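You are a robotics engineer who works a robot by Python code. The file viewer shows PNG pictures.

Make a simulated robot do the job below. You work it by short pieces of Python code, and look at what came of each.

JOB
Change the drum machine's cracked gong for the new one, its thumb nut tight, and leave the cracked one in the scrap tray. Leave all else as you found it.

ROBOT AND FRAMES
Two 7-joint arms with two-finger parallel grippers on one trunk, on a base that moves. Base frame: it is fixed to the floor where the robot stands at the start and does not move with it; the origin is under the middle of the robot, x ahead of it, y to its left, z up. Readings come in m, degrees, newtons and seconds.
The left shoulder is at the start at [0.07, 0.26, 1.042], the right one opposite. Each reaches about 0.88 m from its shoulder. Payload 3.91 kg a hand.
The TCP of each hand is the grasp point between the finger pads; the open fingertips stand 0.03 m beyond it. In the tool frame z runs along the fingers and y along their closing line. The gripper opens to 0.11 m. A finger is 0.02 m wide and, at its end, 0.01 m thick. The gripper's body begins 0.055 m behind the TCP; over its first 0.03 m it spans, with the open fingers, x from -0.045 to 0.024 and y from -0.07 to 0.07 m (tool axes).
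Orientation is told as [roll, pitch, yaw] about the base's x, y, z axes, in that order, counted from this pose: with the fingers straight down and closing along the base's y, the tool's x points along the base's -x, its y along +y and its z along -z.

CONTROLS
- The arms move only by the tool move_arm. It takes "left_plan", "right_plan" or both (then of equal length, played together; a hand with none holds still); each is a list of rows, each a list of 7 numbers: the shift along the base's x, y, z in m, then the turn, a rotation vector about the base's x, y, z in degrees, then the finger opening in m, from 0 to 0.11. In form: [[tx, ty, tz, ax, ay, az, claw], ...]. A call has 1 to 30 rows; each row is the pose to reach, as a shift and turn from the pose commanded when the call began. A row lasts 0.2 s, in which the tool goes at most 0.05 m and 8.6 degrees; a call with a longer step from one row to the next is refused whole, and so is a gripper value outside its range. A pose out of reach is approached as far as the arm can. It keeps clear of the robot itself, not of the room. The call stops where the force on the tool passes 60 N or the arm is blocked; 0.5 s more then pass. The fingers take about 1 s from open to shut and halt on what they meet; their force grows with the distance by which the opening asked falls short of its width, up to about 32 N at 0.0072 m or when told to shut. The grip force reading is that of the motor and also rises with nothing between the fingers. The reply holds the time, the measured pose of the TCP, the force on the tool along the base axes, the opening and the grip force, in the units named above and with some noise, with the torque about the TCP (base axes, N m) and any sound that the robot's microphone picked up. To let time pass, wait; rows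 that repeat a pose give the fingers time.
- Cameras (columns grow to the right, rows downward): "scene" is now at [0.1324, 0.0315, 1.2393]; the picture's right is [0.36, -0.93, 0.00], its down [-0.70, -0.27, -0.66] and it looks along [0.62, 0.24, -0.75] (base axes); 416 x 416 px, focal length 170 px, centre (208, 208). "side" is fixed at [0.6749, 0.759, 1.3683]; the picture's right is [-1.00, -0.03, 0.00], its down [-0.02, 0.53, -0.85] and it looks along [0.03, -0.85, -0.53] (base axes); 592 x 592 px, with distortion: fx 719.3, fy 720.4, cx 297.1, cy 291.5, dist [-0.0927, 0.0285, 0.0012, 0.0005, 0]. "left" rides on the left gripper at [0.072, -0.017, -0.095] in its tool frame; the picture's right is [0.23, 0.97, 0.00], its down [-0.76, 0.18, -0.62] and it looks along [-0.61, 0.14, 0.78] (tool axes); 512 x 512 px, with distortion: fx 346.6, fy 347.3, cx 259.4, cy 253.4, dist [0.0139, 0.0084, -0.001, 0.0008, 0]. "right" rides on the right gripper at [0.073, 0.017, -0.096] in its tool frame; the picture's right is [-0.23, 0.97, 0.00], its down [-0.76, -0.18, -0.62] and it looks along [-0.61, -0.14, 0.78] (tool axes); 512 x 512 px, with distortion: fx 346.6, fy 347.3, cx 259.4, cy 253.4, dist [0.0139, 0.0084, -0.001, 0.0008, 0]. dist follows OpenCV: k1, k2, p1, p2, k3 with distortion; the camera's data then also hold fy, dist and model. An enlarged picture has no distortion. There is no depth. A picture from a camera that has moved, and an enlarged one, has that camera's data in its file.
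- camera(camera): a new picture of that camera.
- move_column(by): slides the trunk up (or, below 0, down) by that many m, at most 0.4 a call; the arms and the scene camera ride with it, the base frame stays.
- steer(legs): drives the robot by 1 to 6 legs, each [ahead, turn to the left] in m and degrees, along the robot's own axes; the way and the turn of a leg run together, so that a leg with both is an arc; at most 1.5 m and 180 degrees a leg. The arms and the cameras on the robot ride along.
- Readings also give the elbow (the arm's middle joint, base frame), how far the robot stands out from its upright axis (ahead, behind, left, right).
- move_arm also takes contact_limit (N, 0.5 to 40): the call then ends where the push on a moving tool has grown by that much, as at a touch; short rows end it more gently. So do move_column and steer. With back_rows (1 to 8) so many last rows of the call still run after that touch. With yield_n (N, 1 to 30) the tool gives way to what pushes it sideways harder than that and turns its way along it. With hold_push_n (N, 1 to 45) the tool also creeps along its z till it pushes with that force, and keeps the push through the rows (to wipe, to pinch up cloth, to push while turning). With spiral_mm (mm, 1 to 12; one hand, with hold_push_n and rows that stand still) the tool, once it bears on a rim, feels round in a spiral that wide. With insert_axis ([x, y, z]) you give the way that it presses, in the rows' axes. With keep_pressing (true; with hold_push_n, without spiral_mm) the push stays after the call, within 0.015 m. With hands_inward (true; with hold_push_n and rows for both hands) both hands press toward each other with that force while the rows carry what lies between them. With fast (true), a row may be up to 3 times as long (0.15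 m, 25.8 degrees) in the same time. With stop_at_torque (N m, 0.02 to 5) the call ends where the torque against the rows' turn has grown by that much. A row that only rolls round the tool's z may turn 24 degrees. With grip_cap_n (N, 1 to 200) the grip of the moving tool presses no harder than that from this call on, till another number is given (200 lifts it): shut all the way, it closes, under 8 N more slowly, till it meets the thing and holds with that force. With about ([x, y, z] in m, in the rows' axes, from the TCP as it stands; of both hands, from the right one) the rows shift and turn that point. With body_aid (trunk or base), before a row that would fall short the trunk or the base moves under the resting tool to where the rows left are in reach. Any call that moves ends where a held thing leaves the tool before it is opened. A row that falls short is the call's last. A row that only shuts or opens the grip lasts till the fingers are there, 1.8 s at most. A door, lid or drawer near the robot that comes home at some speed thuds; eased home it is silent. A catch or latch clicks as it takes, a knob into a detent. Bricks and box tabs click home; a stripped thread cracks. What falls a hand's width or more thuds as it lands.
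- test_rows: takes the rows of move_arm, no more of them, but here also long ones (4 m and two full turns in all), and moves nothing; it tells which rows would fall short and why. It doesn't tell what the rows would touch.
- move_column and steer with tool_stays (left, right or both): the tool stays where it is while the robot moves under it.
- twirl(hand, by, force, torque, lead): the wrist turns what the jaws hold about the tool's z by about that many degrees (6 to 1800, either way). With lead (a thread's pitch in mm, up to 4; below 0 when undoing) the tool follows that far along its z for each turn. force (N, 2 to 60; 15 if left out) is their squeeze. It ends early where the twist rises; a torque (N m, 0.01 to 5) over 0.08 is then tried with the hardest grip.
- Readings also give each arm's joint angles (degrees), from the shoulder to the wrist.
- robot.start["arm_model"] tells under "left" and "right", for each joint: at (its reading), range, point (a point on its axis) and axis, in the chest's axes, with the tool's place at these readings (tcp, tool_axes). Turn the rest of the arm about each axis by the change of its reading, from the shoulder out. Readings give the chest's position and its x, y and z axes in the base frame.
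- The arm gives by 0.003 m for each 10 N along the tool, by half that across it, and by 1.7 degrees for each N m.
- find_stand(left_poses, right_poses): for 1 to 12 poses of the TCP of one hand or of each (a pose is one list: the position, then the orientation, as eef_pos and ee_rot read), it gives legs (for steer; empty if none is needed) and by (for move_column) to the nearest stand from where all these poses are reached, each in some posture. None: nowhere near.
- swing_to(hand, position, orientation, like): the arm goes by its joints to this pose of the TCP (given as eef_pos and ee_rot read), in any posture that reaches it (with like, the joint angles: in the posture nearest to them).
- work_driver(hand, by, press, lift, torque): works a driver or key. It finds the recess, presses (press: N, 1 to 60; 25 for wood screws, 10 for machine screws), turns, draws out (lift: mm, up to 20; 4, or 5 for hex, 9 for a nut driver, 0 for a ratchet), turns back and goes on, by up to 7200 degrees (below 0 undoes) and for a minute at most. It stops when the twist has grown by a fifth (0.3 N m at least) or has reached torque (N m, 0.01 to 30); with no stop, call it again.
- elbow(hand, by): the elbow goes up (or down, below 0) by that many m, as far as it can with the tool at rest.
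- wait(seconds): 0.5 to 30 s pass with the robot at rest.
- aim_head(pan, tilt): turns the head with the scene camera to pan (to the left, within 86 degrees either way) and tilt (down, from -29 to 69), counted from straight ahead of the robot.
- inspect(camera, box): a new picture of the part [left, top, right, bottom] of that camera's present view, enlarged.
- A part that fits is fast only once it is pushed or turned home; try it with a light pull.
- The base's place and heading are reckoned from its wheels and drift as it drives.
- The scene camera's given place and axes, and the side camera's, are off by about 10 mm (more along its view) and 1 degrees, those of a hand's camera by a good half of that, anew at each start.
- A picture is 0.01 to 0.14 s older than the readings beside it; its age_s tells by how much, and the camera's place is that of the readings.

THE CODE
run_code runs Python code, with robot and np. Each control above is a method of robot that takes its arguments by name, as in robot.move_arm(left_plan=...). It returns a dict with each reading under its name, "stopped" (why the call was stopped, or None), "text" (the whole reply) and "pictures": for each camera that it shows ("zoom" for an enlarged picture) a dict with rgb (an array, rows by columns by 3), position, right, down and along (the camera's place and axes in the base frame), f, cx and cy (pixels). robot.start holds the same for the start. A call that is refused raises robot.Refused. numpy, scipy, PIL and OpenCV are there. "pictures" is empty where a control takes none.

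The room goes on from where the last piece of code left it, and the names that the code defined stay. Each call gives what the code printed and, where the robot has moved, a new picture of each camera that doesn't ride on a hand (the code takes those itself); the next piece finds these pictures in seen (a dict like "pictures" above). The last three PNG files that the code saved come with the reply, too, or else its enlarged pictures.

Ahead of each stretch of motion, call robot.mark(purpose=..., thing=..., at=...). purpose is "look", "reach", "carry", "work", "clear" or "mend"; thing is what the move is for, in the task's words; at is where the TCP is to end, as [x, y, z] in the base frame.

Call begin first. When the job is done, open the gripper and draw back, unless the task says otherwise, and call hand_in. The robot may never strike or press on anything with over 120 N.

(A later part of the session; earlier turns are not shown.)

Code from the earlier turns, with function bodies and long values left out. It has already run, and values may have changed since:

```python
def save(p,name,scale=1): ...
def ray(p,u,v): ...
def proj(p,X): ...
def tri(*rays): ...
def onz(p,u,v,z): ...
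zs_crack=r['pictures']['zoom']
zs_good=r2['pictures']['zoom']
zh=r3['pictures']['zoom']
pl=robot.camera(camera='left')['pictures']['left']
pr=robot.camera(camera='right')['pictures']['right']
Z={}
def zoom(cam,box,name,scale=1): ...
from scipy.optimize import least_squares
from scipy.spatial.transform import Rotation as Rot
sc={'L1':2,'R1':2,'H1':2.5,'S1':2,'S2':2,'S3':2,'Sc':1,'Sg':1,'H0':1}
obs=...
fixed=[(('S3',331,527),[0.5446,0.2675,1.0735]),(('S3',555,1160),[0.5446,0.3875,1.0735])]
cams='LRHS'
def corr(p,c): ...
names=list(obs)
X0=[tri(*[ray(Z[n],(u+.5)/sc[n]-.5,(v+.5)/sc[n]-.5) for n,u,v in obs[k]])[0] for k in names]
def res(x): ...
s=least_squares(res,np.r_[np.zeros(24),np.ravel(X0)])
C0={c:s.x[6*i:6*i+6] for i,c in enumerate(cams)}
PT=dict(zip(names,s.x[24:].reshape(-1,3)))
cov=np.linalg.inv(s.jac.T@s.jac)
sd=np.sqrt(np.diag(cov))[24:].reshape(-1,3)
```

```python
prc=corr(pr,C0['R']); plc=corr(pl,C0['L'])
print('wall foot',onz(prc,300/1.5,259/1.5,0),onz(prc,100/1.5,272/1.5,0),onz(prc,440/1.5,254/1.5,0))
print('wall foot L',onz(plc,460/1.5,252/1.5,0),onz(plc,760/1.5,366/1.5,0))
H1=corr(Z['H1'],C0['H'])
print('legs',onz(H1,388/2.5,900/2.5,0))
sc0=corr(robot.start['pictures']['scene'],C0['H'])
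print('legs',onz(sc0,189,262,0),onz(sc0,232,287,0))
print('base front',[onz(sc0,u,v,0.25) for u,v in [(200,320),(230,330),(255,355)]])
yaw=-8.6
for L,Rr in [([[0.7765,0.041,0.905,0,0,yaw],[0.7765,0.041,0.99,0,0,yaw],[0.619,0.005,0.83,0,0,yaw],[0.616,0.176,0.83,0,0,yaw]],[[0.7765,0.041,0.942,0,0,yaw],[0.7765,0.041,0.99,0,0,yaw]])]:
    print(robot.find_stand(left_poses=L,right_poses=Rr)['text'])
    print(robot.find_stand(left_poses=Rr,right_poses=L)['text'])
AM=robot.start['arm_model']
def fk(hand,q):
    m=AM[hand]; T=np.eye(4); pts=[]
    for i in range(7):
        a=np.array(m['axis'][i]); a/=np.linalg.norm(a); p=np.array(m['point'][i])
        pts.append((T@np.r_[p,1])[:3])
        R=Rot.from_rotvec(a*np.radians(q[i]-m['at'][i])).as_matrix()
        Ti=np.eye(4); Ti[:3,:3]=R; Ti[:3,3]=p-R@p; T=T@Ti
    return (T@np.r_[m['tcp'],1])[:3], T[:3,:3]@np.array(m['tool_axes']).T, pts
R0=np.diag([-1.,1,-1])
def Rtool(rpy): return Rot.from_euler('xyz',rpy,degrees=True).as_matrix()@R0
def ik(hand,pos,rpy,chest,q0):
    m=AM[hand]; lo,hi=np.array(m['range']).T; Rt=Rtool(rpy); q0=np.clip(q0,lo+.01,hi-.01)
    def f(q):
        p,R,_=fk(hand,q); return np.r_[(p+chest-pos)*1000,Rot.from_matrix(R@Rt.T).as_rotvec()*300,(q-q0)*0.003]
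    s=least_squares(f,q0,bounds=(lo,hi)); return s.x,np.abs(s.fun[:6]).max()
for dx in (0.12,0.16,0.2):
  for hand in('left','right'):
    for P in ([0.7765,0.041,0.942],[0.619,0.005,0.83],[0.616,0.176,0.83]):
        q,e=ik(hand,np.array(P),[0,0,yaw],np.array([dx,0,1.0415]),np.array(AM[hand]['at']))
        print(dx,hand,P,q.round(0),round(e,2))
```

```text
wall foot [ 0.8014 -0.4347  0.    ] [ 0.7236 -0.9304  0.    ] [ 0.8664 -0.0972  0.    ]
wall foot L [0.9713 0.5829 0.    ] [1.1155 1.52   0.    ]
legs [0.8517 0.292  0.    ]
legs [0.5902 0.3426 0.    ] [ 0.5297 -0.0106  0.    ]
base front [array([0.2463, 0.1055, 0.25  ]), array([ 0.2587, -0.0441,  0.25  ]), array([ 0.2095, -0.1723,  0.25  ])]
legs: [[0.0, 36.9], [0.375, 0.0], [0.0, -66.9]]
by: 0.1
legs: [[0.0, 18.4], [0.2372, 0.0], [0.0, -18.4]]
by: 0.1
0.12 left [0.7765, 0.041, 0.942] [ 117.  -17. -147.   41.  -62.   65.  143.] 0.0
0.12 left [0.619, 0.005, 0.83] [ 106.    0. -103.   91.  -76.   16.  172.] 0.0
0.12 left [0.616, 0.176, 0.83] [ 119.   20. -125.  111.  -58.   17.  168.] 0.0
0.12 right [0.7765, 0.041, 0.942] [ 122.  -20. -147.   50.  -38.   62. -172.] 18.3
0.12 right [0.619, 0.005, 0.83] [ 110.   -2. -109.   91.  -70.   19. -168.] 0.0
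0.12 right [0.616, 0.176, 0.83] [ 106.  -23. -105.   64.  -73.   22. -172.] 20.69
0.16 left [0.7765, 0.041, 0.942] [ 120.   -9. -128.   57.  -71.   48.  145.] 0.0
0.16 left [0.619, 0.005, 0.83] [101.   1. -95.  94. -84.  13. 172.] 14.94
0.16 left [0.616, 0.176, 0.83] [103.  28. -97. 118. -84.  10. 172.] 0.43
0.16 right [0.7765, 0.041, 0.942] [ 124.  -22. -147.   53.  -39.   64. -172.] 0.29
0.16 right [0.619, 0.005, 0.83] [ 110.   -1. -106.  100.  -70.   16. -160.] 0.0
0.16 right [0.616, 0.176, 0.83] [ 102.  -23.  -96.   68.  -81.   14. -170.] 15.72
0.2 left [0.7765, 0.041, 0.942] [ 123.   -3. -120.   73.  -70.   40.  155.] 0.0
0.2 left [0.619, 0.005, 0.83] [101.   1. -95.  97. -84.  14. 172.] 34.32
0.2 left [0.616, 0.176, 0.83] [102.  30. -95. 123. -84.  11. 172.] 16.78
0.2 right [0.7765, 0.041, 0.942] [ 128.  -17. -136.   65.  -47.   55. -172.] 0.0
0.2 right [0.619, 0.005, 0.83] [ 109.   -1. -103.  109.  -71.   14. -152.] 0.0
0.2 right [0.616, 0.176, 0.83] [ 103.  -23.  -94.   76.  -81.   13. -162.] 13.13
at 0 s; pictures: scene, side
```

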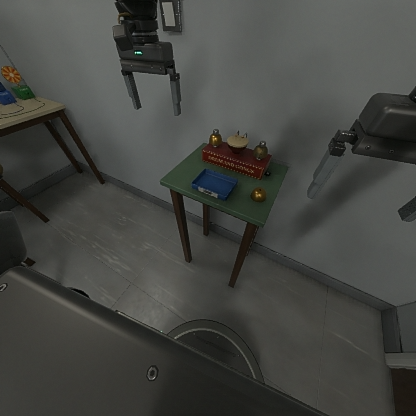

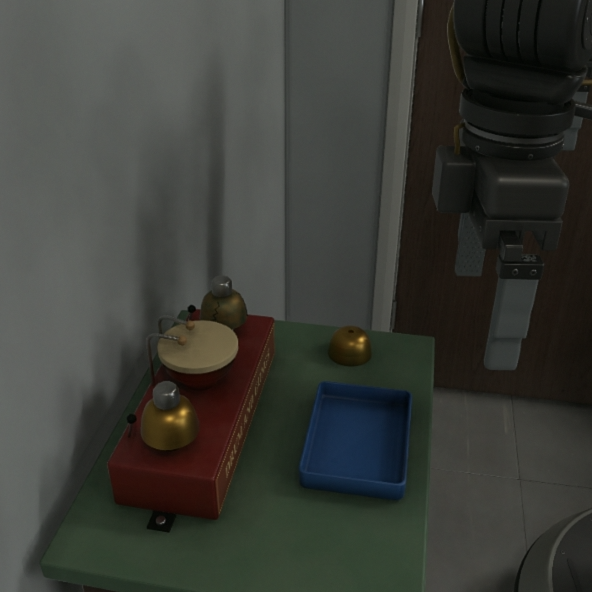

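```python
def ikm(hand,pos,yaw,st):
    x,y,h,zc=st; Rb=Rot.from_euler('z',h,degrees=True).as_matrix()
    pl_=Rb.T@(np.array(pos)-[x,y,zc]); Rt=Rtool([0,0,yaw-h])
    m=AM[hand]; lo,hi=np.array(m['range']).T
    sg=1 if hand=='left' else -1
    q0=np.array([110,5,-110,80,-60,30,140*sg],float)
    def f(q):
        p,R,_=fk(hand,q); mg=np.minimum(q-lo,hi-q)
        return np.r_[(p-pl_)*2000,Rot.from_matrix(R@Rt.T).as_rotvec()*600,np.maximum(0,30-mg)*0.02]
    s=least_squares(f,q0,bounds=(lo,hi),max_nfev=60); q=s.x
    return q,np.abs(s.fun[:6]).max(),np.minimum(q-lo,hi-q).min()
def stand(d,t,by):
    a=np.radians(t); 
    x,y=(d,0) if t==0 else (d*np.sin(a)/a,d*(1-np.cos(a))/a)
    return (x,y,t,1.0415+by)
N=[0.7765,0.041,0.942]; G=[0.7765,0.041,0.905]; NG=[0.619,0.005,0.83]; TR=[0.616,0.176,0.83]
import time; t0=time.time()
for d,t,by in [(0.17,0,0),(0.17,0,0.1),(0.17,0,0.2),(0.19,0,0.1),(0.19,6,0.1),(0.19,-6,0.1)]:
    st=stand(d,t,by); print(d,t,by)
    for lab,hand,P,yw in [('Rn','right',N,-10),('Rn','right',N,-100),('Lg','left',G,-45),('Lg','left',[.7765,.041,.99],-45),('Lg','left',NG,-45),('Lg','left',TR,-45),('Ln','left',N,-10),('Rg','right',G,-20),('Rg','right',TR,-20)]:
        q,e,mg=ikm(hand,P,yw,st); print('  ',lab,P,yw,q.round(0),round(e,1),round(mg,1))
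print(time.time()-t0)
```

```text
0.17 0 0
   Rn [0.7765, 0.041, 0.942] -10 [ 127.  -21. -147.   58.  -34.   63. -166.] 0.0 0.0
   Rn [0.7765, 0.041, 0.942] -100 [ 122.  -21. -138.   50.  -59.   60.  -95.] 0.0 1.6
   Lg [0.7765, 0.041, 0.905] -45 [ 119.   -6. -128.   66.  -63.   43.  118.] 0.0 16.8
   Lg [0.7765, 0.041, 0.99] -45 [ 127.  -10. -133.   59.  -66.   56.  111.] 0.0 13.0
   Lg [0.619, 0.005, 0.83] -45 [ 116.   -2. -115.  105.  -58.   19.  151.] 0.0 20.8
   Lg [0.616, 0.176, 0.83] -45 [ 119.   23. -122.  122.  -59.   13.  140.] 0.0 21.9
   Ln [0.7765, 0.041, 0.942] -10 [ 122.   -7. -128.   63.  -67.   47.  149.] 0.0 15.8
   Rg [0.7765, 0.041, 0.905] -20 [ 122.  -20. -143.   58.  -41.   57. -160.] 0.0 2.8
   Rg [0.616, 0.176, 0.83] -20 [ 102.  -23.  -96.   70.  -82.   14. -157.] 29.6 0.0
0.17 0 0.1
   Rn [0.7765, 0.041, 0.942] -10 [ 117.  -20. -145.   60.  -37.   50. -167.] 0.0 2.0
   Rn [0.7765, 0.041, 0.942] -100 [ 110.  -19. -130.   51.  -63.   44.  -96.] 0.0 4.1
   Lg [0.7765, 0.041, 0.905] -45 [ 108.   -5. -125.   66.  -63.   30.  118.] 0.0 18.3
   Lg [0.7765, 0.041, 0.99] -45 [ 118.   -6. -127.   67.  -63.   41.  118.] 0.0 17.2
   Lg [0.619, 0.005, 0.83] -45 [ 103.   -3. -118.  101.  -60.    7.  148.] 0.0 19.9
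   Lg [0.616, 0.176, 0.83] -45 [ 104.   22. -123.  118.  -60.   -0.  137.] 0.0 24.0
   Ln [0.7765, 0.041, 0.942] -10 [ 111.   -4. -123.   66.  -66.   33.  151.] 0.0 17.7
   Rg [0.7765, 0.041, 0.905] -20 [ 110.  -20. -140.   57.  -46.   45. -164.] 0.0 3.3
   Rg [0.616, 0.176, 0.83] -20 [  85.  -23.  -93.   64.  -84.   -3. -163.] 33.0 0.0
0.17 0 0.2
   Rn [0.7765, 0.041, 0.942] -10 [ 104.  -21. -146.   55.  -40.   42. -170.] 0.0 1.4
   Rn [0.7765, 0.041, 0.942] -100 [  97.  -19. -128.   45.  -64.   33. -100.] 0.0 3.6
   Lg [0.7765, 0.041, 0.905] -45 [  95.   -5. -123.   60.  -63.   21.  114.] 0.0 17.6
   Lg [0.7765, 0.041, 0.99] -45 [ 106.   -5. -125.   66.  -63.   29.  118.] 0.0 18.3
   Lg [0.619, 0.005, 0.83] -45 [  88.   -4. -120.   91.  -60.   -3.  140.] 0.0 19.1
   Lg [0.616, 0.176, 0.83] -45 [  89.   22. -122.  108.  -59.  -11.  129.] 0.0 24.6
   Ln [0.7765, 0.041, 0.942] -10 [  99.   -4. -121.   62.  -65.   22.  149.] 0.0 18.5
   Rg [0.7765, 0.041, 0.905] -20 [  98.  -21. -143.   50.  -46.   39. -166.] 0.0 1.7
   Rg [0.616, 0.176, 0.83] -20 [  72.  -23.  -95.   56.  -79.  -15. -172.] 38.8 0.0
0.19 0 0.1
   Rn [0.7765, 0.041, 0.942] -10 [ 118.  -18. -140.   66.  -41.   46. -167.] 0.0 4.8
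   Rn [0.7765, 0.041, 0.942] -100 [ 112.  -16. -126.   60.  -62.   39.  -92.] 0.0 7.1
   Lg [0.7765, 0.041, 0.905] -45 [ 109.   -3. -124.   74.  -62.   27.  123.] 0.0 20.3
   Lg [0.7765, 0.041, 0.99] -45 [ 119.   -4. -125.   74.  -62.   38.  123.] 0.0 19.5
   Lg [0.619, 0.005, 0.83] -45 [ 103.   -3. -117.  105.  -60.    5.  152.] 0.0 19.7
   Lg [0.616, 0.176, 0.83] -45 [ 104.   22. -123.  122.  -60.   -2.  141.] 0.0 21.8
   Ln [0.7765, 0.041, 0.942] -10 [ 112.   -2. -120.   73.  -66.   30.  156.] 0.0 16.2
   Rg [0.7765, 0.041, 0.905] -20 [ 111.  -17. -134.   63.  -50.   40. -163.] 0.0 5.8
   Rg [0.616, 0.176, 0.83] -20 [  85.  -23.  -94.   69.  -84.   -3. -159.] 30.5 0.0
0.19 6 0.1
   Rn [0.7765, 0.041, 0.942] -10 [ 118.   -7. -134.   76.  -49.   37. -168.] 0.0 3.9
   Rn [0.7765, 0.041, 0.942] -100 [ 113.   -4. -124.   73.  -62.   32.  -86.] 0.0 18.5
   Lg [0.7765, 0.041, 0.905] -45 [ 107.  -14. -125.   61.  -63.   33.  117.] 0.0 9.1
   Lg [0.7765, 0.041, 0.99] -45 [ 116.  -14. -124.   60.  -67.   42.  114.] 0.0 8.5
   Lg [0.619, 0.005, 0.83] -45 [ 102.  -11. -116.   97.  -60.    9.  147.] 0.0 11.9
   Lg [0.616, 0.176, 0.83] -45 [ 104.   13. -122.  115.  -59.    1.  138.] 0.0 25.2
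   Ln [0.7765, 0.041, 0.942] -10 [ 111.  -14. -123.   60.  -66.   36.  150.] 0.0 9.2
   Rg [0.7765, 0.041, 0.905] -20 [ 111.   -6. -129.   74.  -55.   31. -162.] 0.0 10.0
   Rg [0.616, 0.176, 0.83] -20 [ 101.  -22. -117.   80.  -61.   16. -141.] 0.0 1.4
0.19 -6 0.1
   Rn [0.7765, 0.041, 0.942] -10 [ 116.  -23. -134.   60.  -46.   45. -172.] 26.2 0.0
   Rn [0.7765, 0.041, 0.942] -100 [ 110.  -23. -122.   51.  -66.   38.  -98.] 20.1 0.0
   Lg [0.7765, 0.041, 0.905] -45 [ 111.    8. -124.   84.  -61.   23.  128.] 0.0 22.8
   Lg [0.7765, 0.041, 0.99] -45 [ 121.    7. -126.   84.  -61.   33.  127.] 0.0 21.3
   Lg [0.619, 0.005, 0.83] -45 [ 103.    4. -119.  113.  -59.    2.  157.] 0.0 15.5
   Lg [0.616, 0.176, 0.83] -45 [ 105.   31. -124.  129.  -62.   -6.  143.] 0.0 15.5
   Ln [0.7765, 0.041, 0.942] -10 [ 113.    8. -120.   84.  -66.   25.  161.] 0.0 11.2
   Rg [0.7765, 0.041, 0.905] -20 [ 108.  -23. -128.   54.  -58.   38. -172.] 21.6 0.0
   Rg [0.616, 0.176, 0.83] -20 [  83.  -23.  -92.   72.  -82.   -7. -162.] 89.8 0.0
13.926000595092773
at 0 s; pictures: none, as the robot has not moved
```

```python
def show(r,keys=None):
    for k,v in r.items():
        if k in('pictures','text','arm_model'): continue
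        if keys is None or any(s in k for s in keys): print(k,v)
robot.mark(purpose='reach',thing="thumb nut of the cracked gong",at=[0.568,-0.094,1.091])
r=robot.steer(legs=[[0.195,3.0]])
print(r['text'])
```

```text
time_s: 2.0
left_eef_pos: [0.7213, 0.3563, 1.1037]
left_ee_rot: [0.0, 0.1, 2.9]
left_contact_force: [-0.3, -0.1, -0.4]
left_wrist_torque: [0.02, 0.02, 0.0]
left_finger_gap: 0.1099
left_gripper_force: 0.1
left_joint angles: [145.4, 19.3, -141.5, 74.9, -83.6, 55.3, 124.1]
left_elbow: [0.4712, 0.3867, 1.3275]
right_eef_pos: [0.5666, -0.0934, 1.0905]
right_ee_rot: [0.0, 0.1, 3.0]
right_contact_force: [-0.2, 0.8, 0.2]
right_wrist_torque: [0.01, 0.02, -0.01]
right_finger_gap: 0.1101
right_gripper_force: 0.0
right_joint angles: [140.3, 20.2, -89.8, 115.6, -83.6, 50.1, -171.6]
right_elbow: [0.5122, -0.3403, 1.3239]
trunk travel left (down, up): [-0.552, 0.388]
robot x, y, heading: [0.1914, 0.005, 2.9]
stands out: [0.599, 0.284, 0.449, 0.418]
chest position: [0.1951, 0.0056, 1.0422]
chest axes: [[0.9987, 0.0513, -0.0011], [-0.0513, 0.9987, -0.0001], [0.0011, 0.0002, 1.0]]
head pan, tilt: [20.9, 48.8]
at 2 s; pictures: scene, side
```

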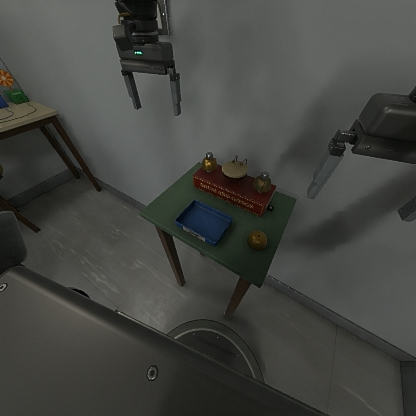

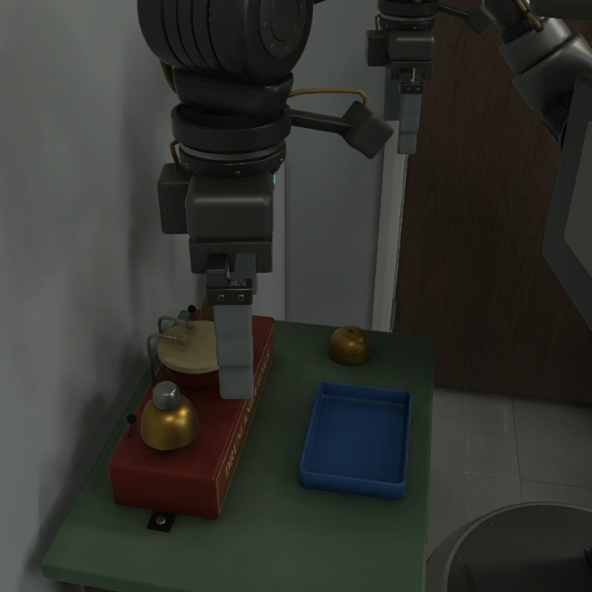

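```python
cur=r
zoom('scene',[165,135,305,275],'H2',2.5)
zoom('right',[256,100,512,356],'R2',2)
zoom('left',[0,0,340,340],'L2',2)
```

```text
at 2 s; pictures: H2.png, R2.png, L2.png
```

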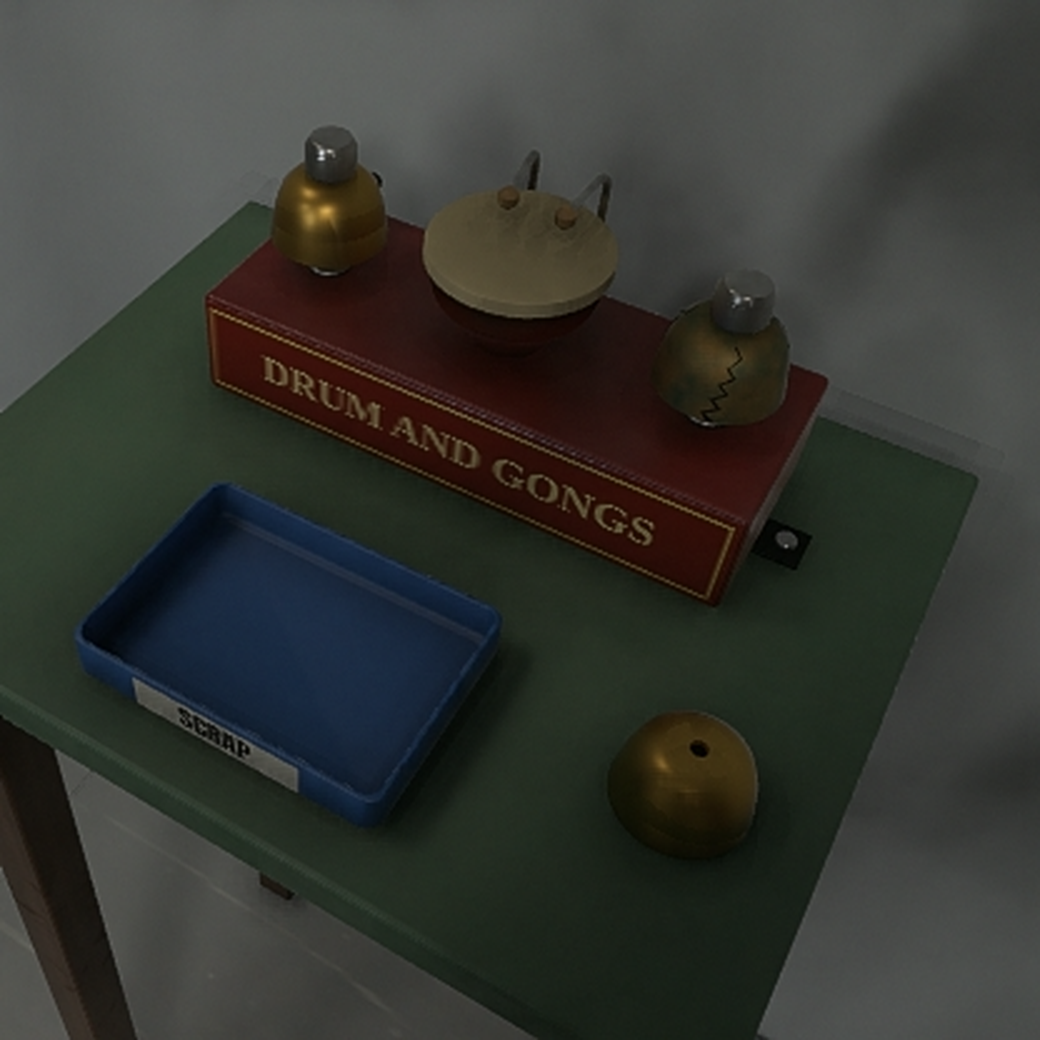

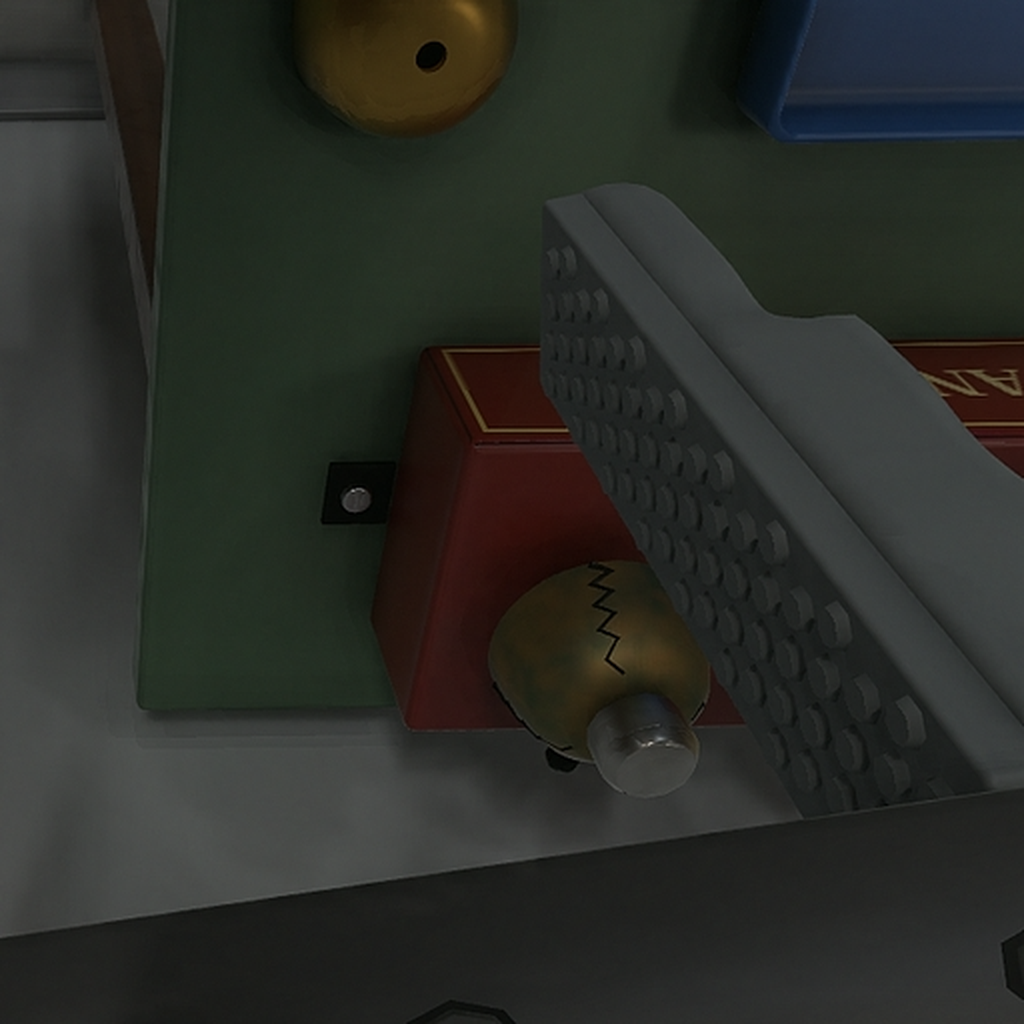

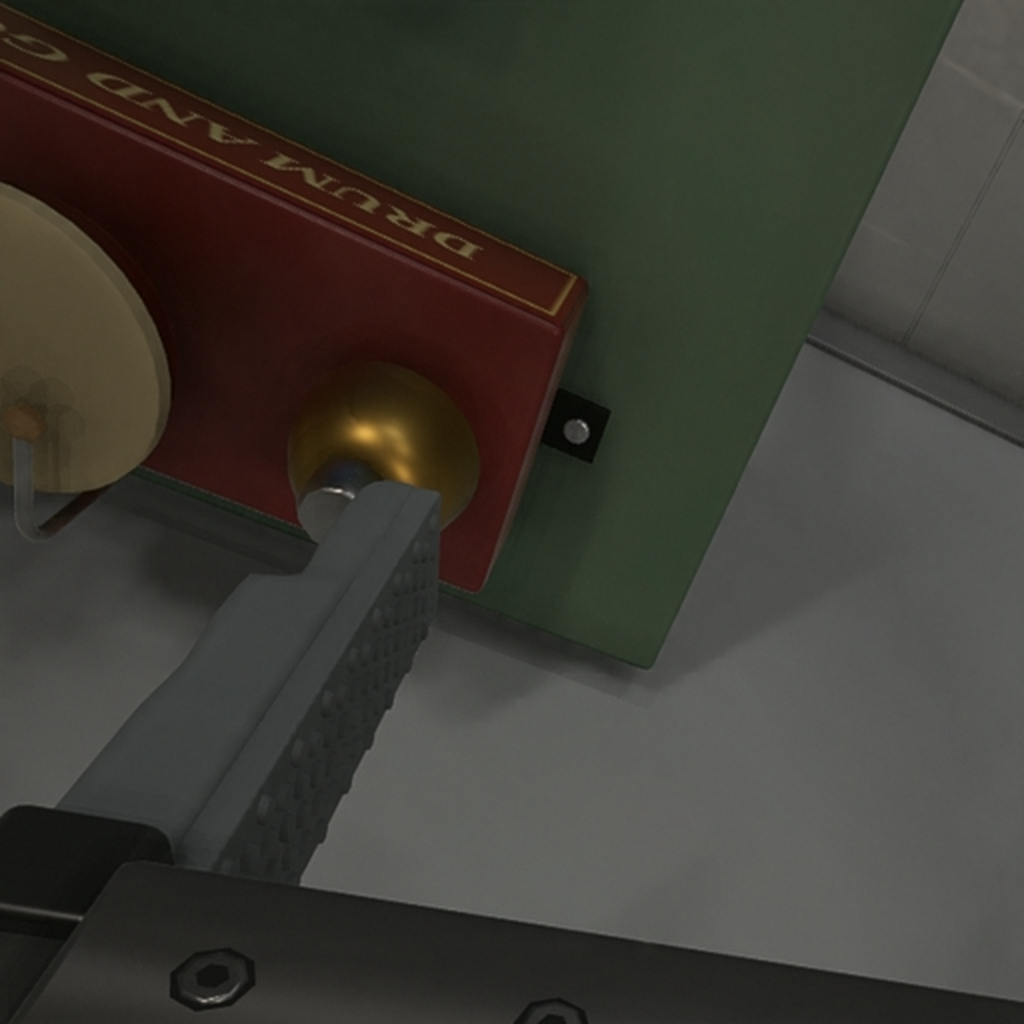

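```python
zoom('right',[40,170,168,298],'R2f',2)
zoom('left',[340,180,468,308],'L2f',2)
zoom('right',[360,225,456,321],'R2n',2)
```

```text
at 2 s; pictures: R2f.png, L2f.png, R2n.png
```

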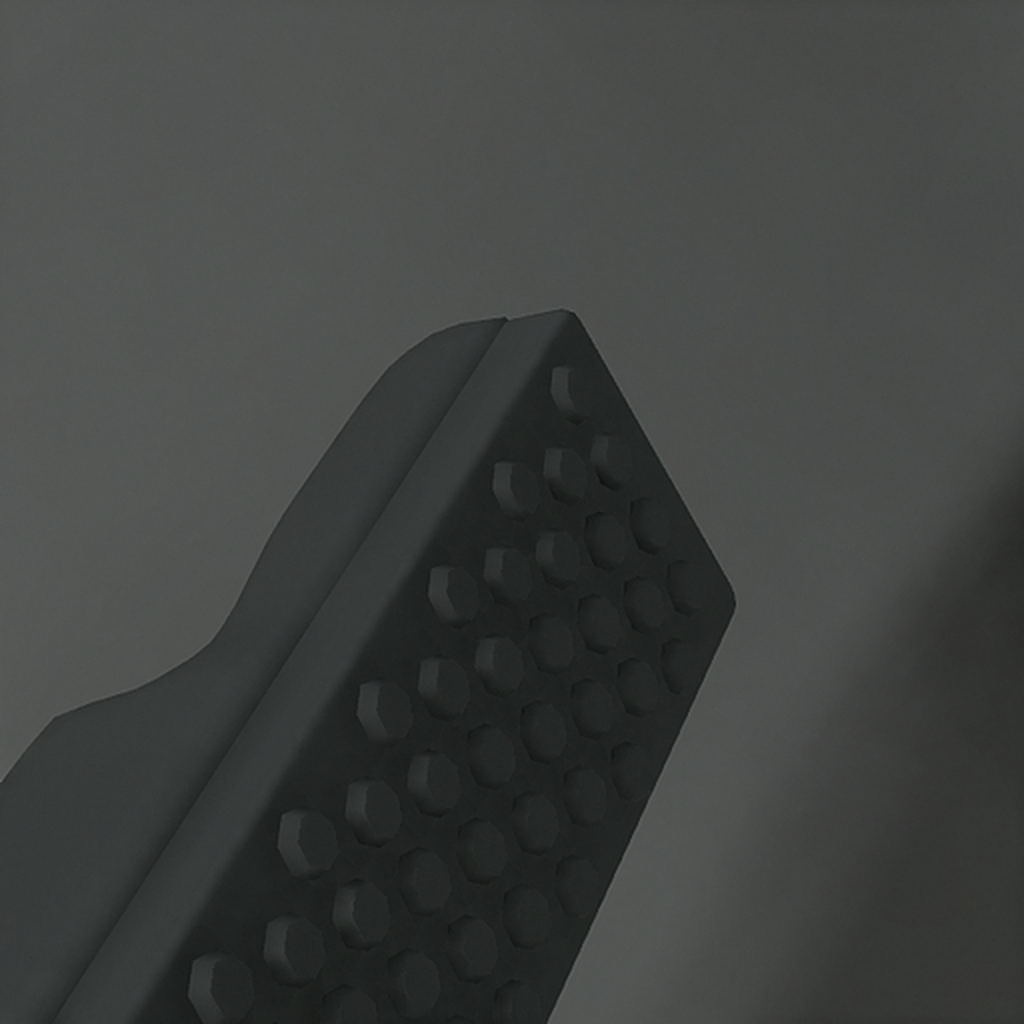

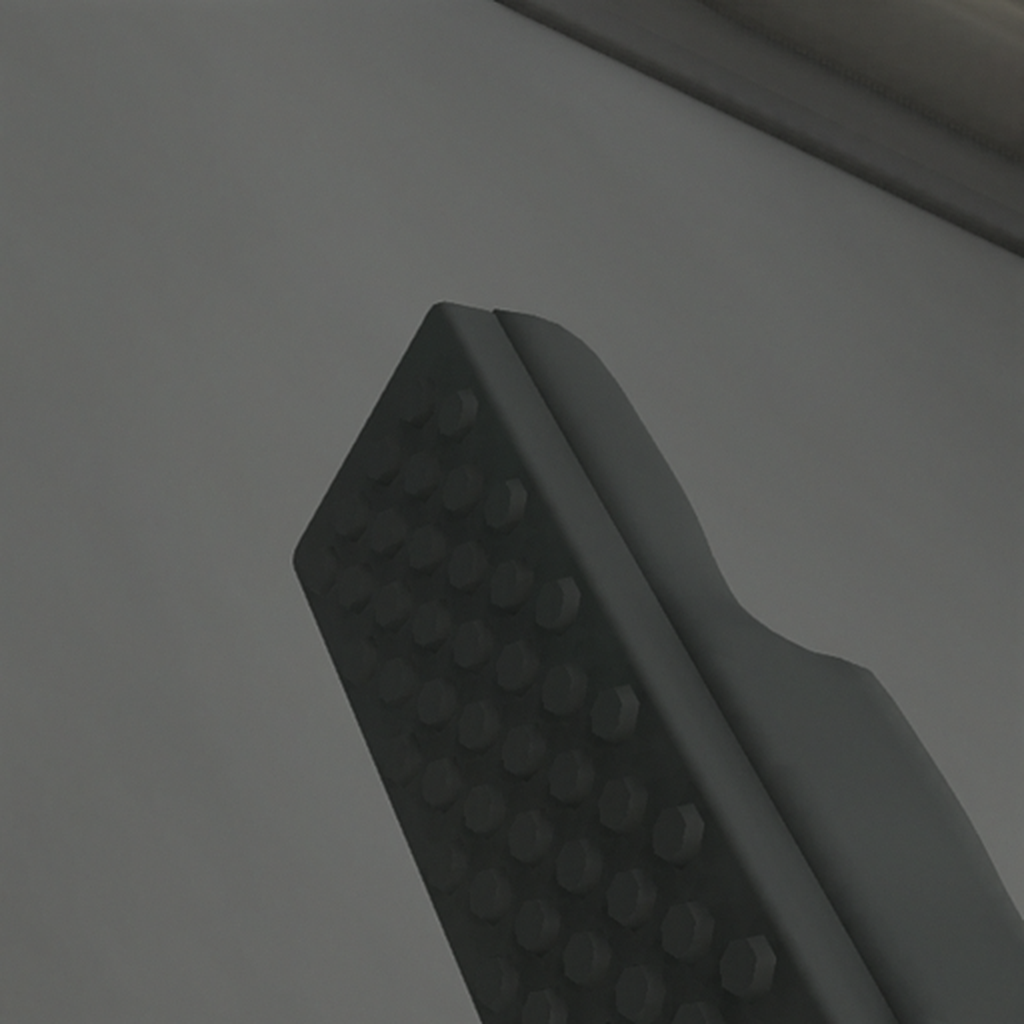

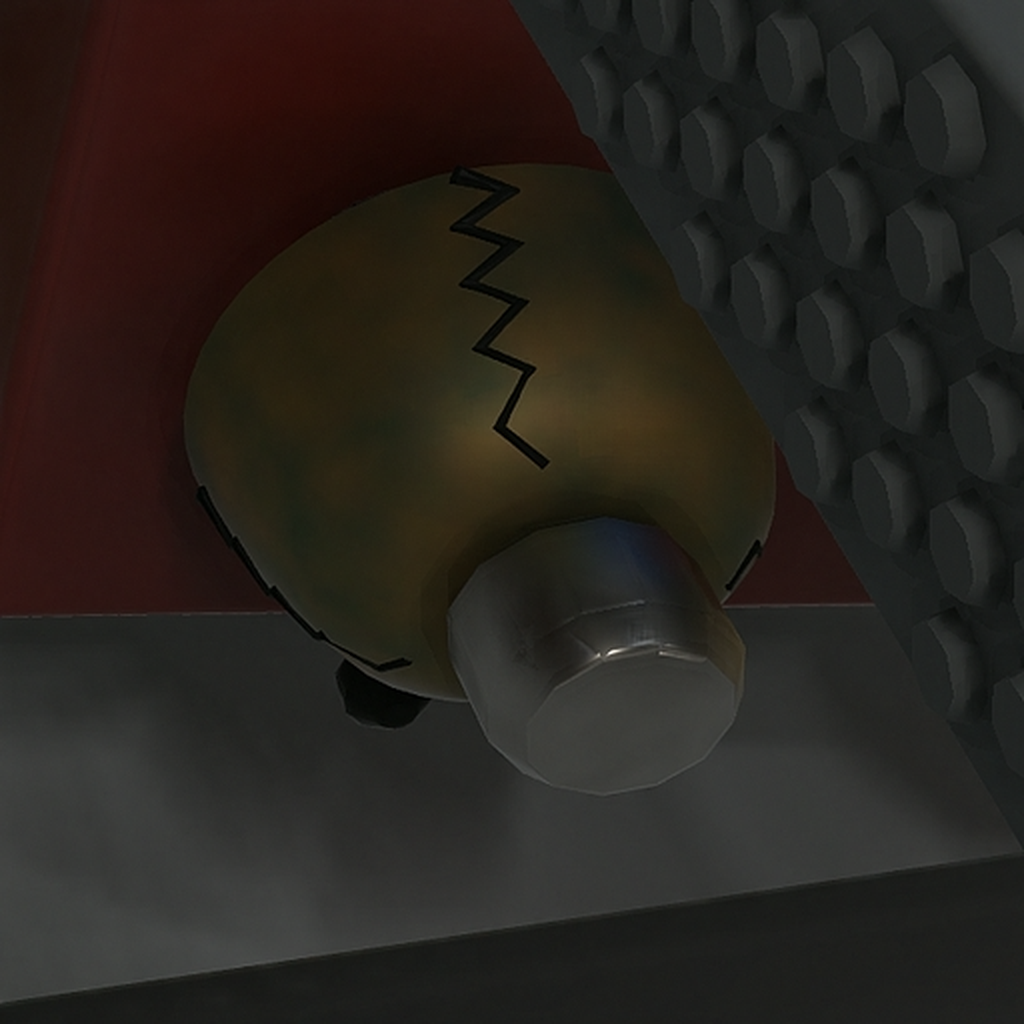

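```python
sc.update({'H2':2.5,'R2':2,'L2':2,'R2f':2,'L2f':2,'R2n':2})
phase={n:0 for n in ['L1','R1','H1','S1','S2','S3','Sc','Sg','H0']}
def add(k,*o): obs.setdefault(k,[]).extend(o)
add('hole',('H2',699,748),('R2',431,56))
add('fLT',('H2',211,309),('L2',557,314)); add('fLB',('H2',215,382),('L2',575,278))
add('fRB',('H2',709,596),('R2',443,351)); add('fRT',('H2',734,527),('R2',484,430))
add('scrL',('L2',576,432)); add('scrR',('H2',787,539),('R2',356,501))
add('tFL',('H2',250,202),('L2',650,666)); add('tFR',('H2',977,478),('R2',140,707))
add('lTL',('H2',133,677)); add('lTR',('H2',298,767)); add('lBL',('H2',137,701)); add('lBR',('H2',299,792))
add('ballL',('H2',508,197),('L2',24,423)); add('ballR',('H2',565,216))
add('nutC',('H2',747,287),('R2n',631,724)); add('nutG',('H2',331,139))
add('crk',('R2n',546,464),('H2',737,348),('H1',796,252))
fing=[('R2f',573,308,1,-1),('R2f',739,603,-1,-1),('R2',543,201,1,1),('R2',541,387,-1,1),
      ('L2f',439,299,1,1),('L2f',290,561,-1,1),('L2',440,492,1,-1),('L2',437,612,-1,-1)]
tool={'L':(np.array(cur['left_eef_pos']),Rtool(cur['left_ee_rot'])),'R':(np.array(cur['right_eef_pos']),Rtool(cur['right_ee_rot']))}
def corrc(p,c):
    B=np.stack([p['right'],p['down'],p['along']],1); U,_,Vt=np.linalg.svd(B); B=U@Vt
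    q=dict(p); q['position']=np.array(p['position'])+B@c[:3]
    B2=B@Rot.from_rotvec(c[3:]).as_matrix()
    q['right'],q['down'],q['along']=B2.T
    return q
def px(n,u,v): return (u+.5)/sc[n]-.5,(v+.5)/sc[n]-.5
def BA(verbose=True):
    global CC,PT,ODO,FG
    names=list(obs); X0=[tri(*[ray(Z[n],*px(n,u,v)) for n,u,v in obs[k]])[0] for k in names]
    def res(x,rep=False):
        C={c:x[6*i:6*i+6] for i,c in enumerate(cams)}; od=x[24:27]; fg=x[27:30]; P=x[30:].reshape(-1,3); out=[]
        Q={n:corrc(Z[n],C[n[0]]) for n in sc}
        Ro=Rot.from_euler('z',od[2]).as_matrix()
        def e(n,u,v,X,s):
            o,d=ray(Q[n],*px(n,u,v))
            if phase.get(n,1)==0: o=Ro@o+[od[0],od[1],0]; d=Ro@d
            ee=np.cross(X-o,d)
            if rep and np.linalg.norm(ee)>2*s: print('res',n,u,v,round(np.linalg.norm(ee)*1000,1))
            return ee/s
        for k,X in zip(names,P):
            for n,u,v in obs[k]: out+=list(e(n,u,v,X,0.002 if k[0]=='t' else (0.0005 if n[0] in 'LR' and phase.get(n,1) else 0.0008)))
        for (n,u,v),X in fixed: out+=list(e(n,u,v,Ro@np.array(X)+[od[0],od[1],0],0.0015))
        for n,u,v,a,b in fing:
            t,R=tool[n[0]]; out+=list(e(n,u,v,t+R@np.array([a*(0.01+fg[0]),b*(0.055+fg[1]),0.03+fg[2]]),0.0003))
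        for c in cams:
            s=0.6 if c in'LR' else 1
            out+=list(C[c][:3]/(0.007*s))+list(C[c][3:]/np.radians(0.7*s))
        out+=[od[0]/0.004,od[1]/0.004,od[2]/0.006]+list(fg/0.001)
        d=dict(zip(names,P))
        for a,b in[('tNL','tFL'),('tNL','tNR'),('tNR','tFR'),('fLT','fRT'),('fLB','fRB'),('nutC','nutG'),('scrL','scrR')]: out.append((d[a][2]-d[b][2])/0.0005)
        out+=list((d['fLT']-d['fLB'])[:2]/0.0005)+list((d['fRT']-d['fRB'])[:2]/0.0005)
        return np.array(out)
    s=least_squares(res,np.r_[np.zeros(30),np.ravel(X0)],x_scale=0.01)
    CC={c:s.x[6*i:6*i+6] for i,c in enumerate(cams)}; PT=dict(zip(names,s.x[30:].reshape(-1,3))); ODO=s.x[24:27]; FG=s.x[27:30]
    sd=np.sqrt(np.diag(np.linalg.inv(s.jac.T@s.jac)))[30:].reshape(-1,3)
    print('cost',s.cost,len(s.fun),'odo',ODO,'fg',FG); res(s.x,True)
    for c in cams: print(c,CC[c][:3],np.degrees(CC[c][3:]))
    for k,e in zip(names,sd):
        if verbose or k in('hole','nutC','nutG','stud','tNR'): print(k,PT[k],e)
BA()
```

```text
cost 34.21461324929048 332 odo [ 0.0012  0.0017 -0.0017] fg [-0.0003  0.     -0.0001]
res H1 783 472 1.9
L [-0.0043 -0.0006 -0.0112] [ 0.1731 -0.3334 -0.2941]
R [ 0.0026 -0.0024  0.0058] [-0.5175  0.597  -0.2114]
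H [ 0.0059 -0.0029 -0.0063] [-0.1719  0.4966 -0.025 ]
S [ 0.0049  0.0043 -0.0036] [ 0.1739  0.3755 -0.2255]
hole [0.6209 0.0056 0.831 ] [0.0012 0.0009 0.002 ]
fLT [0.7595 0.2838 0.8505] [0.0012 0.001  0.0018]
fLB [0.7597 0.2834 0.8032] [0.0012 0.001  0.002 ]
fRB [0.7201 0.017  0.8034] [0.0013 0.001  0.002 ]
fRT [0.7199 0.0171 0.8504] [0.0013 0.0009 0.0019]
scrL [0.8176 0.2922 0.8006] [0.0015 0.0012 0.0023]
scrR [ 0.7731 -0.0092  0.8005] [0.0018 0.0011 0.0023]
tNL [0.5723 0.3969 0.7944] [0.0021 0.0021 0.0024]
tFL [0.9232 0.3434 0.7944] [0.0025 0.0017 0.0025]
tNR [ 0.5045 -0.0352  0.7945] [0.0018 0.0017 0.0024]
tFR [ 0.8594 -0.0898  0.7945] [0.0026 0.0018 0.0025]
lTL [0.57   0.2253 0.8174] [0.0013 0.001  0.0022]
lTR [0.5581 0.1458 0.8184] [0.0013 0.001  0.0022]
lBL [0.5699 0.2252 0.8001] [0.0013 0.0011 0.0023]
lBR [0.5577 0.145  0.801 ] [0.0012 0.0011 0.0022]
ballL [0.8077 0.1543 0.9202] [0.0012 0.001  0.0017]
ballR [0.8039 0.1266 0.9205] [0.0014 0.0011 0.0018]
nutC [0.779  0.043  0.9274] [0.0013 0.0009 0.0017]
nutG [0.8089 0.2412 0.9274] [0.0013 0.0011 0.0017]
trNL [0.5762 0.2561 0.822 ] [0.0016 0.0016 0.0026]
trNR [0.5562 0.1127 0.8223] [0.0016 0.0018 0.0027]
trFL [0.6797 0.2401 0.8209] [0.0018 0.0016 0.0027]
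trFR [0.6589 0.0995 0.8227] [0.0018 0.0018 0.0027]
crk [0.7624 0.0398 0.9082] [0.002  0.001  0.0022]
at 2 s; pictures: none, as the robot has not moved
```

```python
from scipy.interpolate import CubicSpline, PchipInterpolator
def pose(hand): return np.array(cur[hand+'_eef_pos'],float), np.array(cur[hand+'_ee_rot'],float)
def path(hand,pts,rpy,gap,n=None,gap0=None,turn_by=1.0,gap_by=1.0,start=None,vmax=0.04,wmax=8.0):
    p0,e0=pose(hand) if start is None else start
    P=np.array([p0]+[np.array(p,float) for p in pts])
    s=np.r_[0,np.cumsum(np.linalg.norm(np.diff(P,axis=0),axis=1))]; L=max(s[-1],1e-6); s=s/L; s[-1]=1
    f=PchipInterpolator(s,P)
    rv=np.degrees(Rot.from_matrix(Rtool(rpy)@Rtool(e0).T).as_rotvec())
    g0=cur[hand+'_finger_gap'] if gap0 is None else gap0
    def ease(t):
        t=np.clip(t,0,1); a=0.2
        return np.where(t<a,t*t/(2*a),np.where(t>1-a,1-a-(1-t)**2/(2*a),t-a/2))/(1-a)
    for N in ([n] if n else range(2,31)):
        t=np.arange(1,N+1)/N
        X=f(ease(t))-p0; A=np.outer(ease(t/turn_by),rv); G=np.clip(g0+(gap-g0)*np.clip(t/gap_by,0,1),0,0.11)
        if np.linalg.norm(np.diff(np.vstack([np.zeros(3),X]),axis=0),axis=1).max()<=vmax and np.linalg.norm(np.diff(np.vstack([np.zeros(3),A]),axis=0),axis=1).max()<=wmax: break
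    return np.c_[X,A,G].round(5).tolist()
NUT=PT['nutC'].copy()
rows=path('right',[[0.70,-0.005,1.055],[NUT[0],NUT[1],0.978]],[0,0,-100],0.042)
print(len(rows)); print(robot.test_rows(right_plan=rows)['text'])
last=np.array(rows[-1])
for dyaw in (0,90):
    rr=rows+[[last[0],last[1],last[2]-0.036,0,0,last[5],0.03],[last[0],last[1],last[2]-0.036,0,0,last[5]+dyaw,0.03]]
    print(dyaw,robot.test_rows(right_plan=rr)['text'])
```

```text
17
every row is in reach
0 every row is in reach
90 every row is in reach
at 2 s; pictures: scene, side
```

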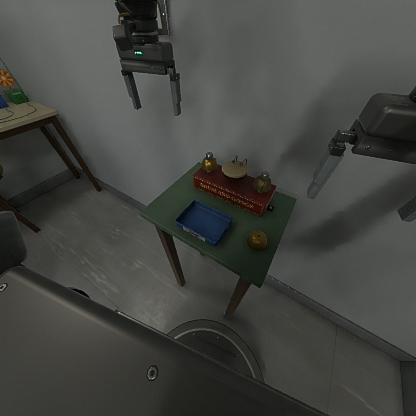

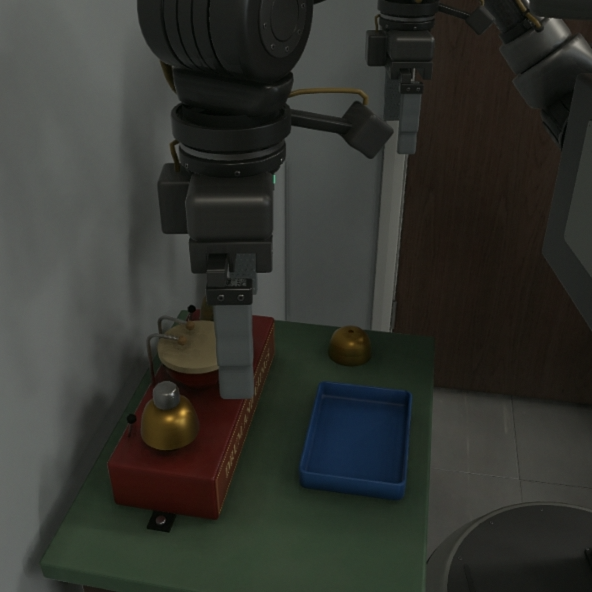

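```python
def mv(**kw):
    global cur
    cur=robot.move_arm(**kw)
    hs=[h for h in('left','right') if h+'_plan' in kw]
    print('stopped:',cur['stopped'])
    for line in cur['text'].split('\n'):
        other=[h for h in('left','right') if h not in hs]
        if any(line.startswith(h+'_') for h in other) or line.startswith(('trunk travel','stands out','chest axes','head pan','robot x')): continue
        print(line)
    return cur
robot.mark(purpose='reach',thing="thumb nut of the cracked gong",at=[float(NUT[0]),float(NUT[1]),0.943])
mv(right_plan=rows)
zoom('right',[0,0,512,512],'R3',2); sc['R3']=2
print({k:v for k,v in Z['R3'].items() if k!='rgb'})
print(proj(corrc(Z['R3'],CC['R']),[NUT,PT['ballR'],PT['ballL']])*2)
```

```text
stopped: None
time_s: 5.8
right_eef_pos: [0.7785, 0.0417, 0.9799]
right_ee_rot: [0.1, 0.0, -100.0]
right_contact_force: [0.0, 0.9, 0.5]
right_wrist_torque: [-0.04, -0.01, 0.0]
right_finger_gap: 0.0417
right_gripper_force: 0.0
right_joint angles: [125.3, -13.7, -126.7, 57.2, -71.0, 52.7, -98.7]
right_elbow: [0.5781, -0.1199, 1.235]
right joints allow a turn about the tool's z of: [280.0, -100.0]
chest position: [0.1937, 0.0064, 1.0423]
{'position': array([0.8079, 0.111 , 1.0743]), 'right': array([ 0.9196, -0.3929,  0.001 ]), 'down': array([-0.3078, -0.7191,  0.6229]), 'along': array([-0.244 , -0.5732, -0.7823]), 'f': 349.9, 'cx': 259.7, 'cy': 252.9, 'age_s': 0.029}
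[[ 501.1693  357.5905]
 [ 431.828  -186.8615]
 [ 358.5986 -484.9984]]
at 6 s; pictures: scene, side, R3.png
```

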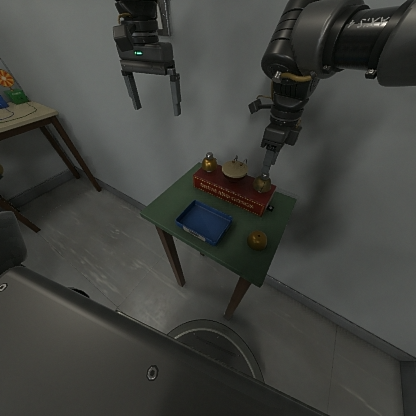

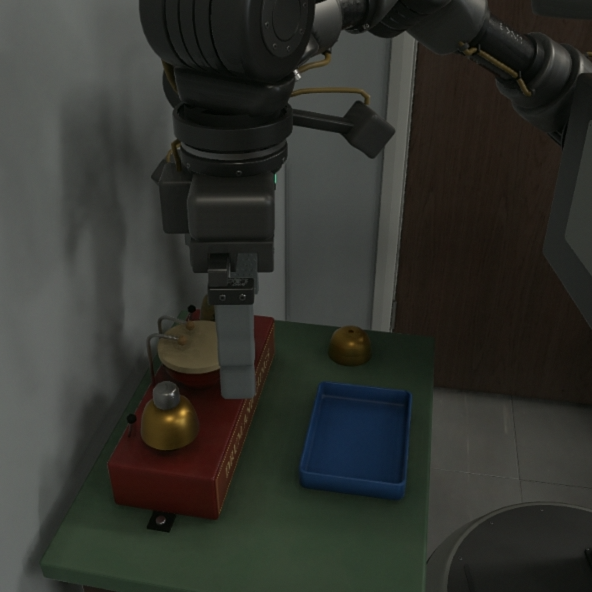

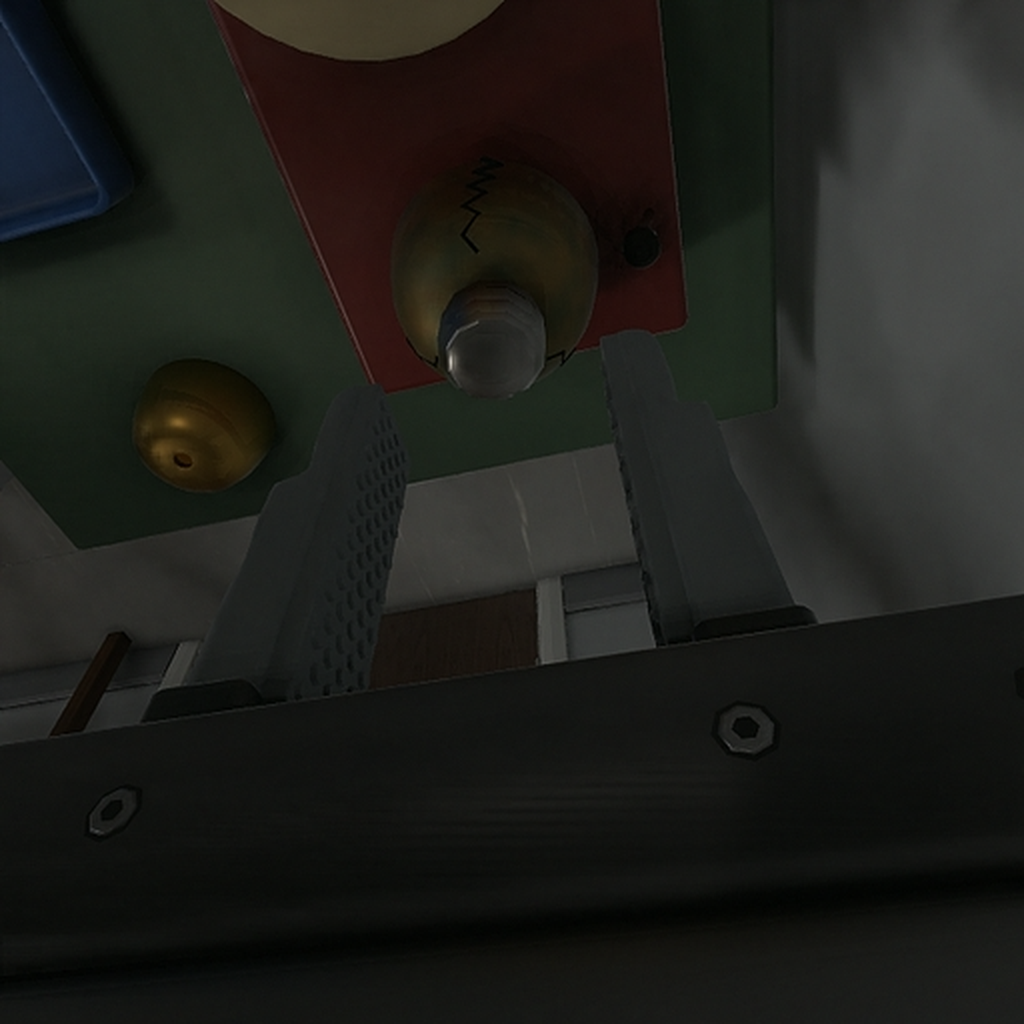

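```python
def zoomb(cam,box,name,scale=2,gam=0.6):
    p=robot.inspect(camera=cam,box=box)['pictures']['zoom']; Z[name]=p; sc[name]=scale
    q=dict(p); q['rgb']=(255*(p['rgb']/255.)**gam).astype(np.uint8); save(q,name+'.png',scale); return p
zoomb('right',[180,70,330,220],'R3n')
zoomb('right',[20,150,170,300],'R3h')
zoomb('right',[300,120,420,240],'R3t')
```

```text
at 6 s; pictures: R3n.png, R3h.png, R3t.png
```

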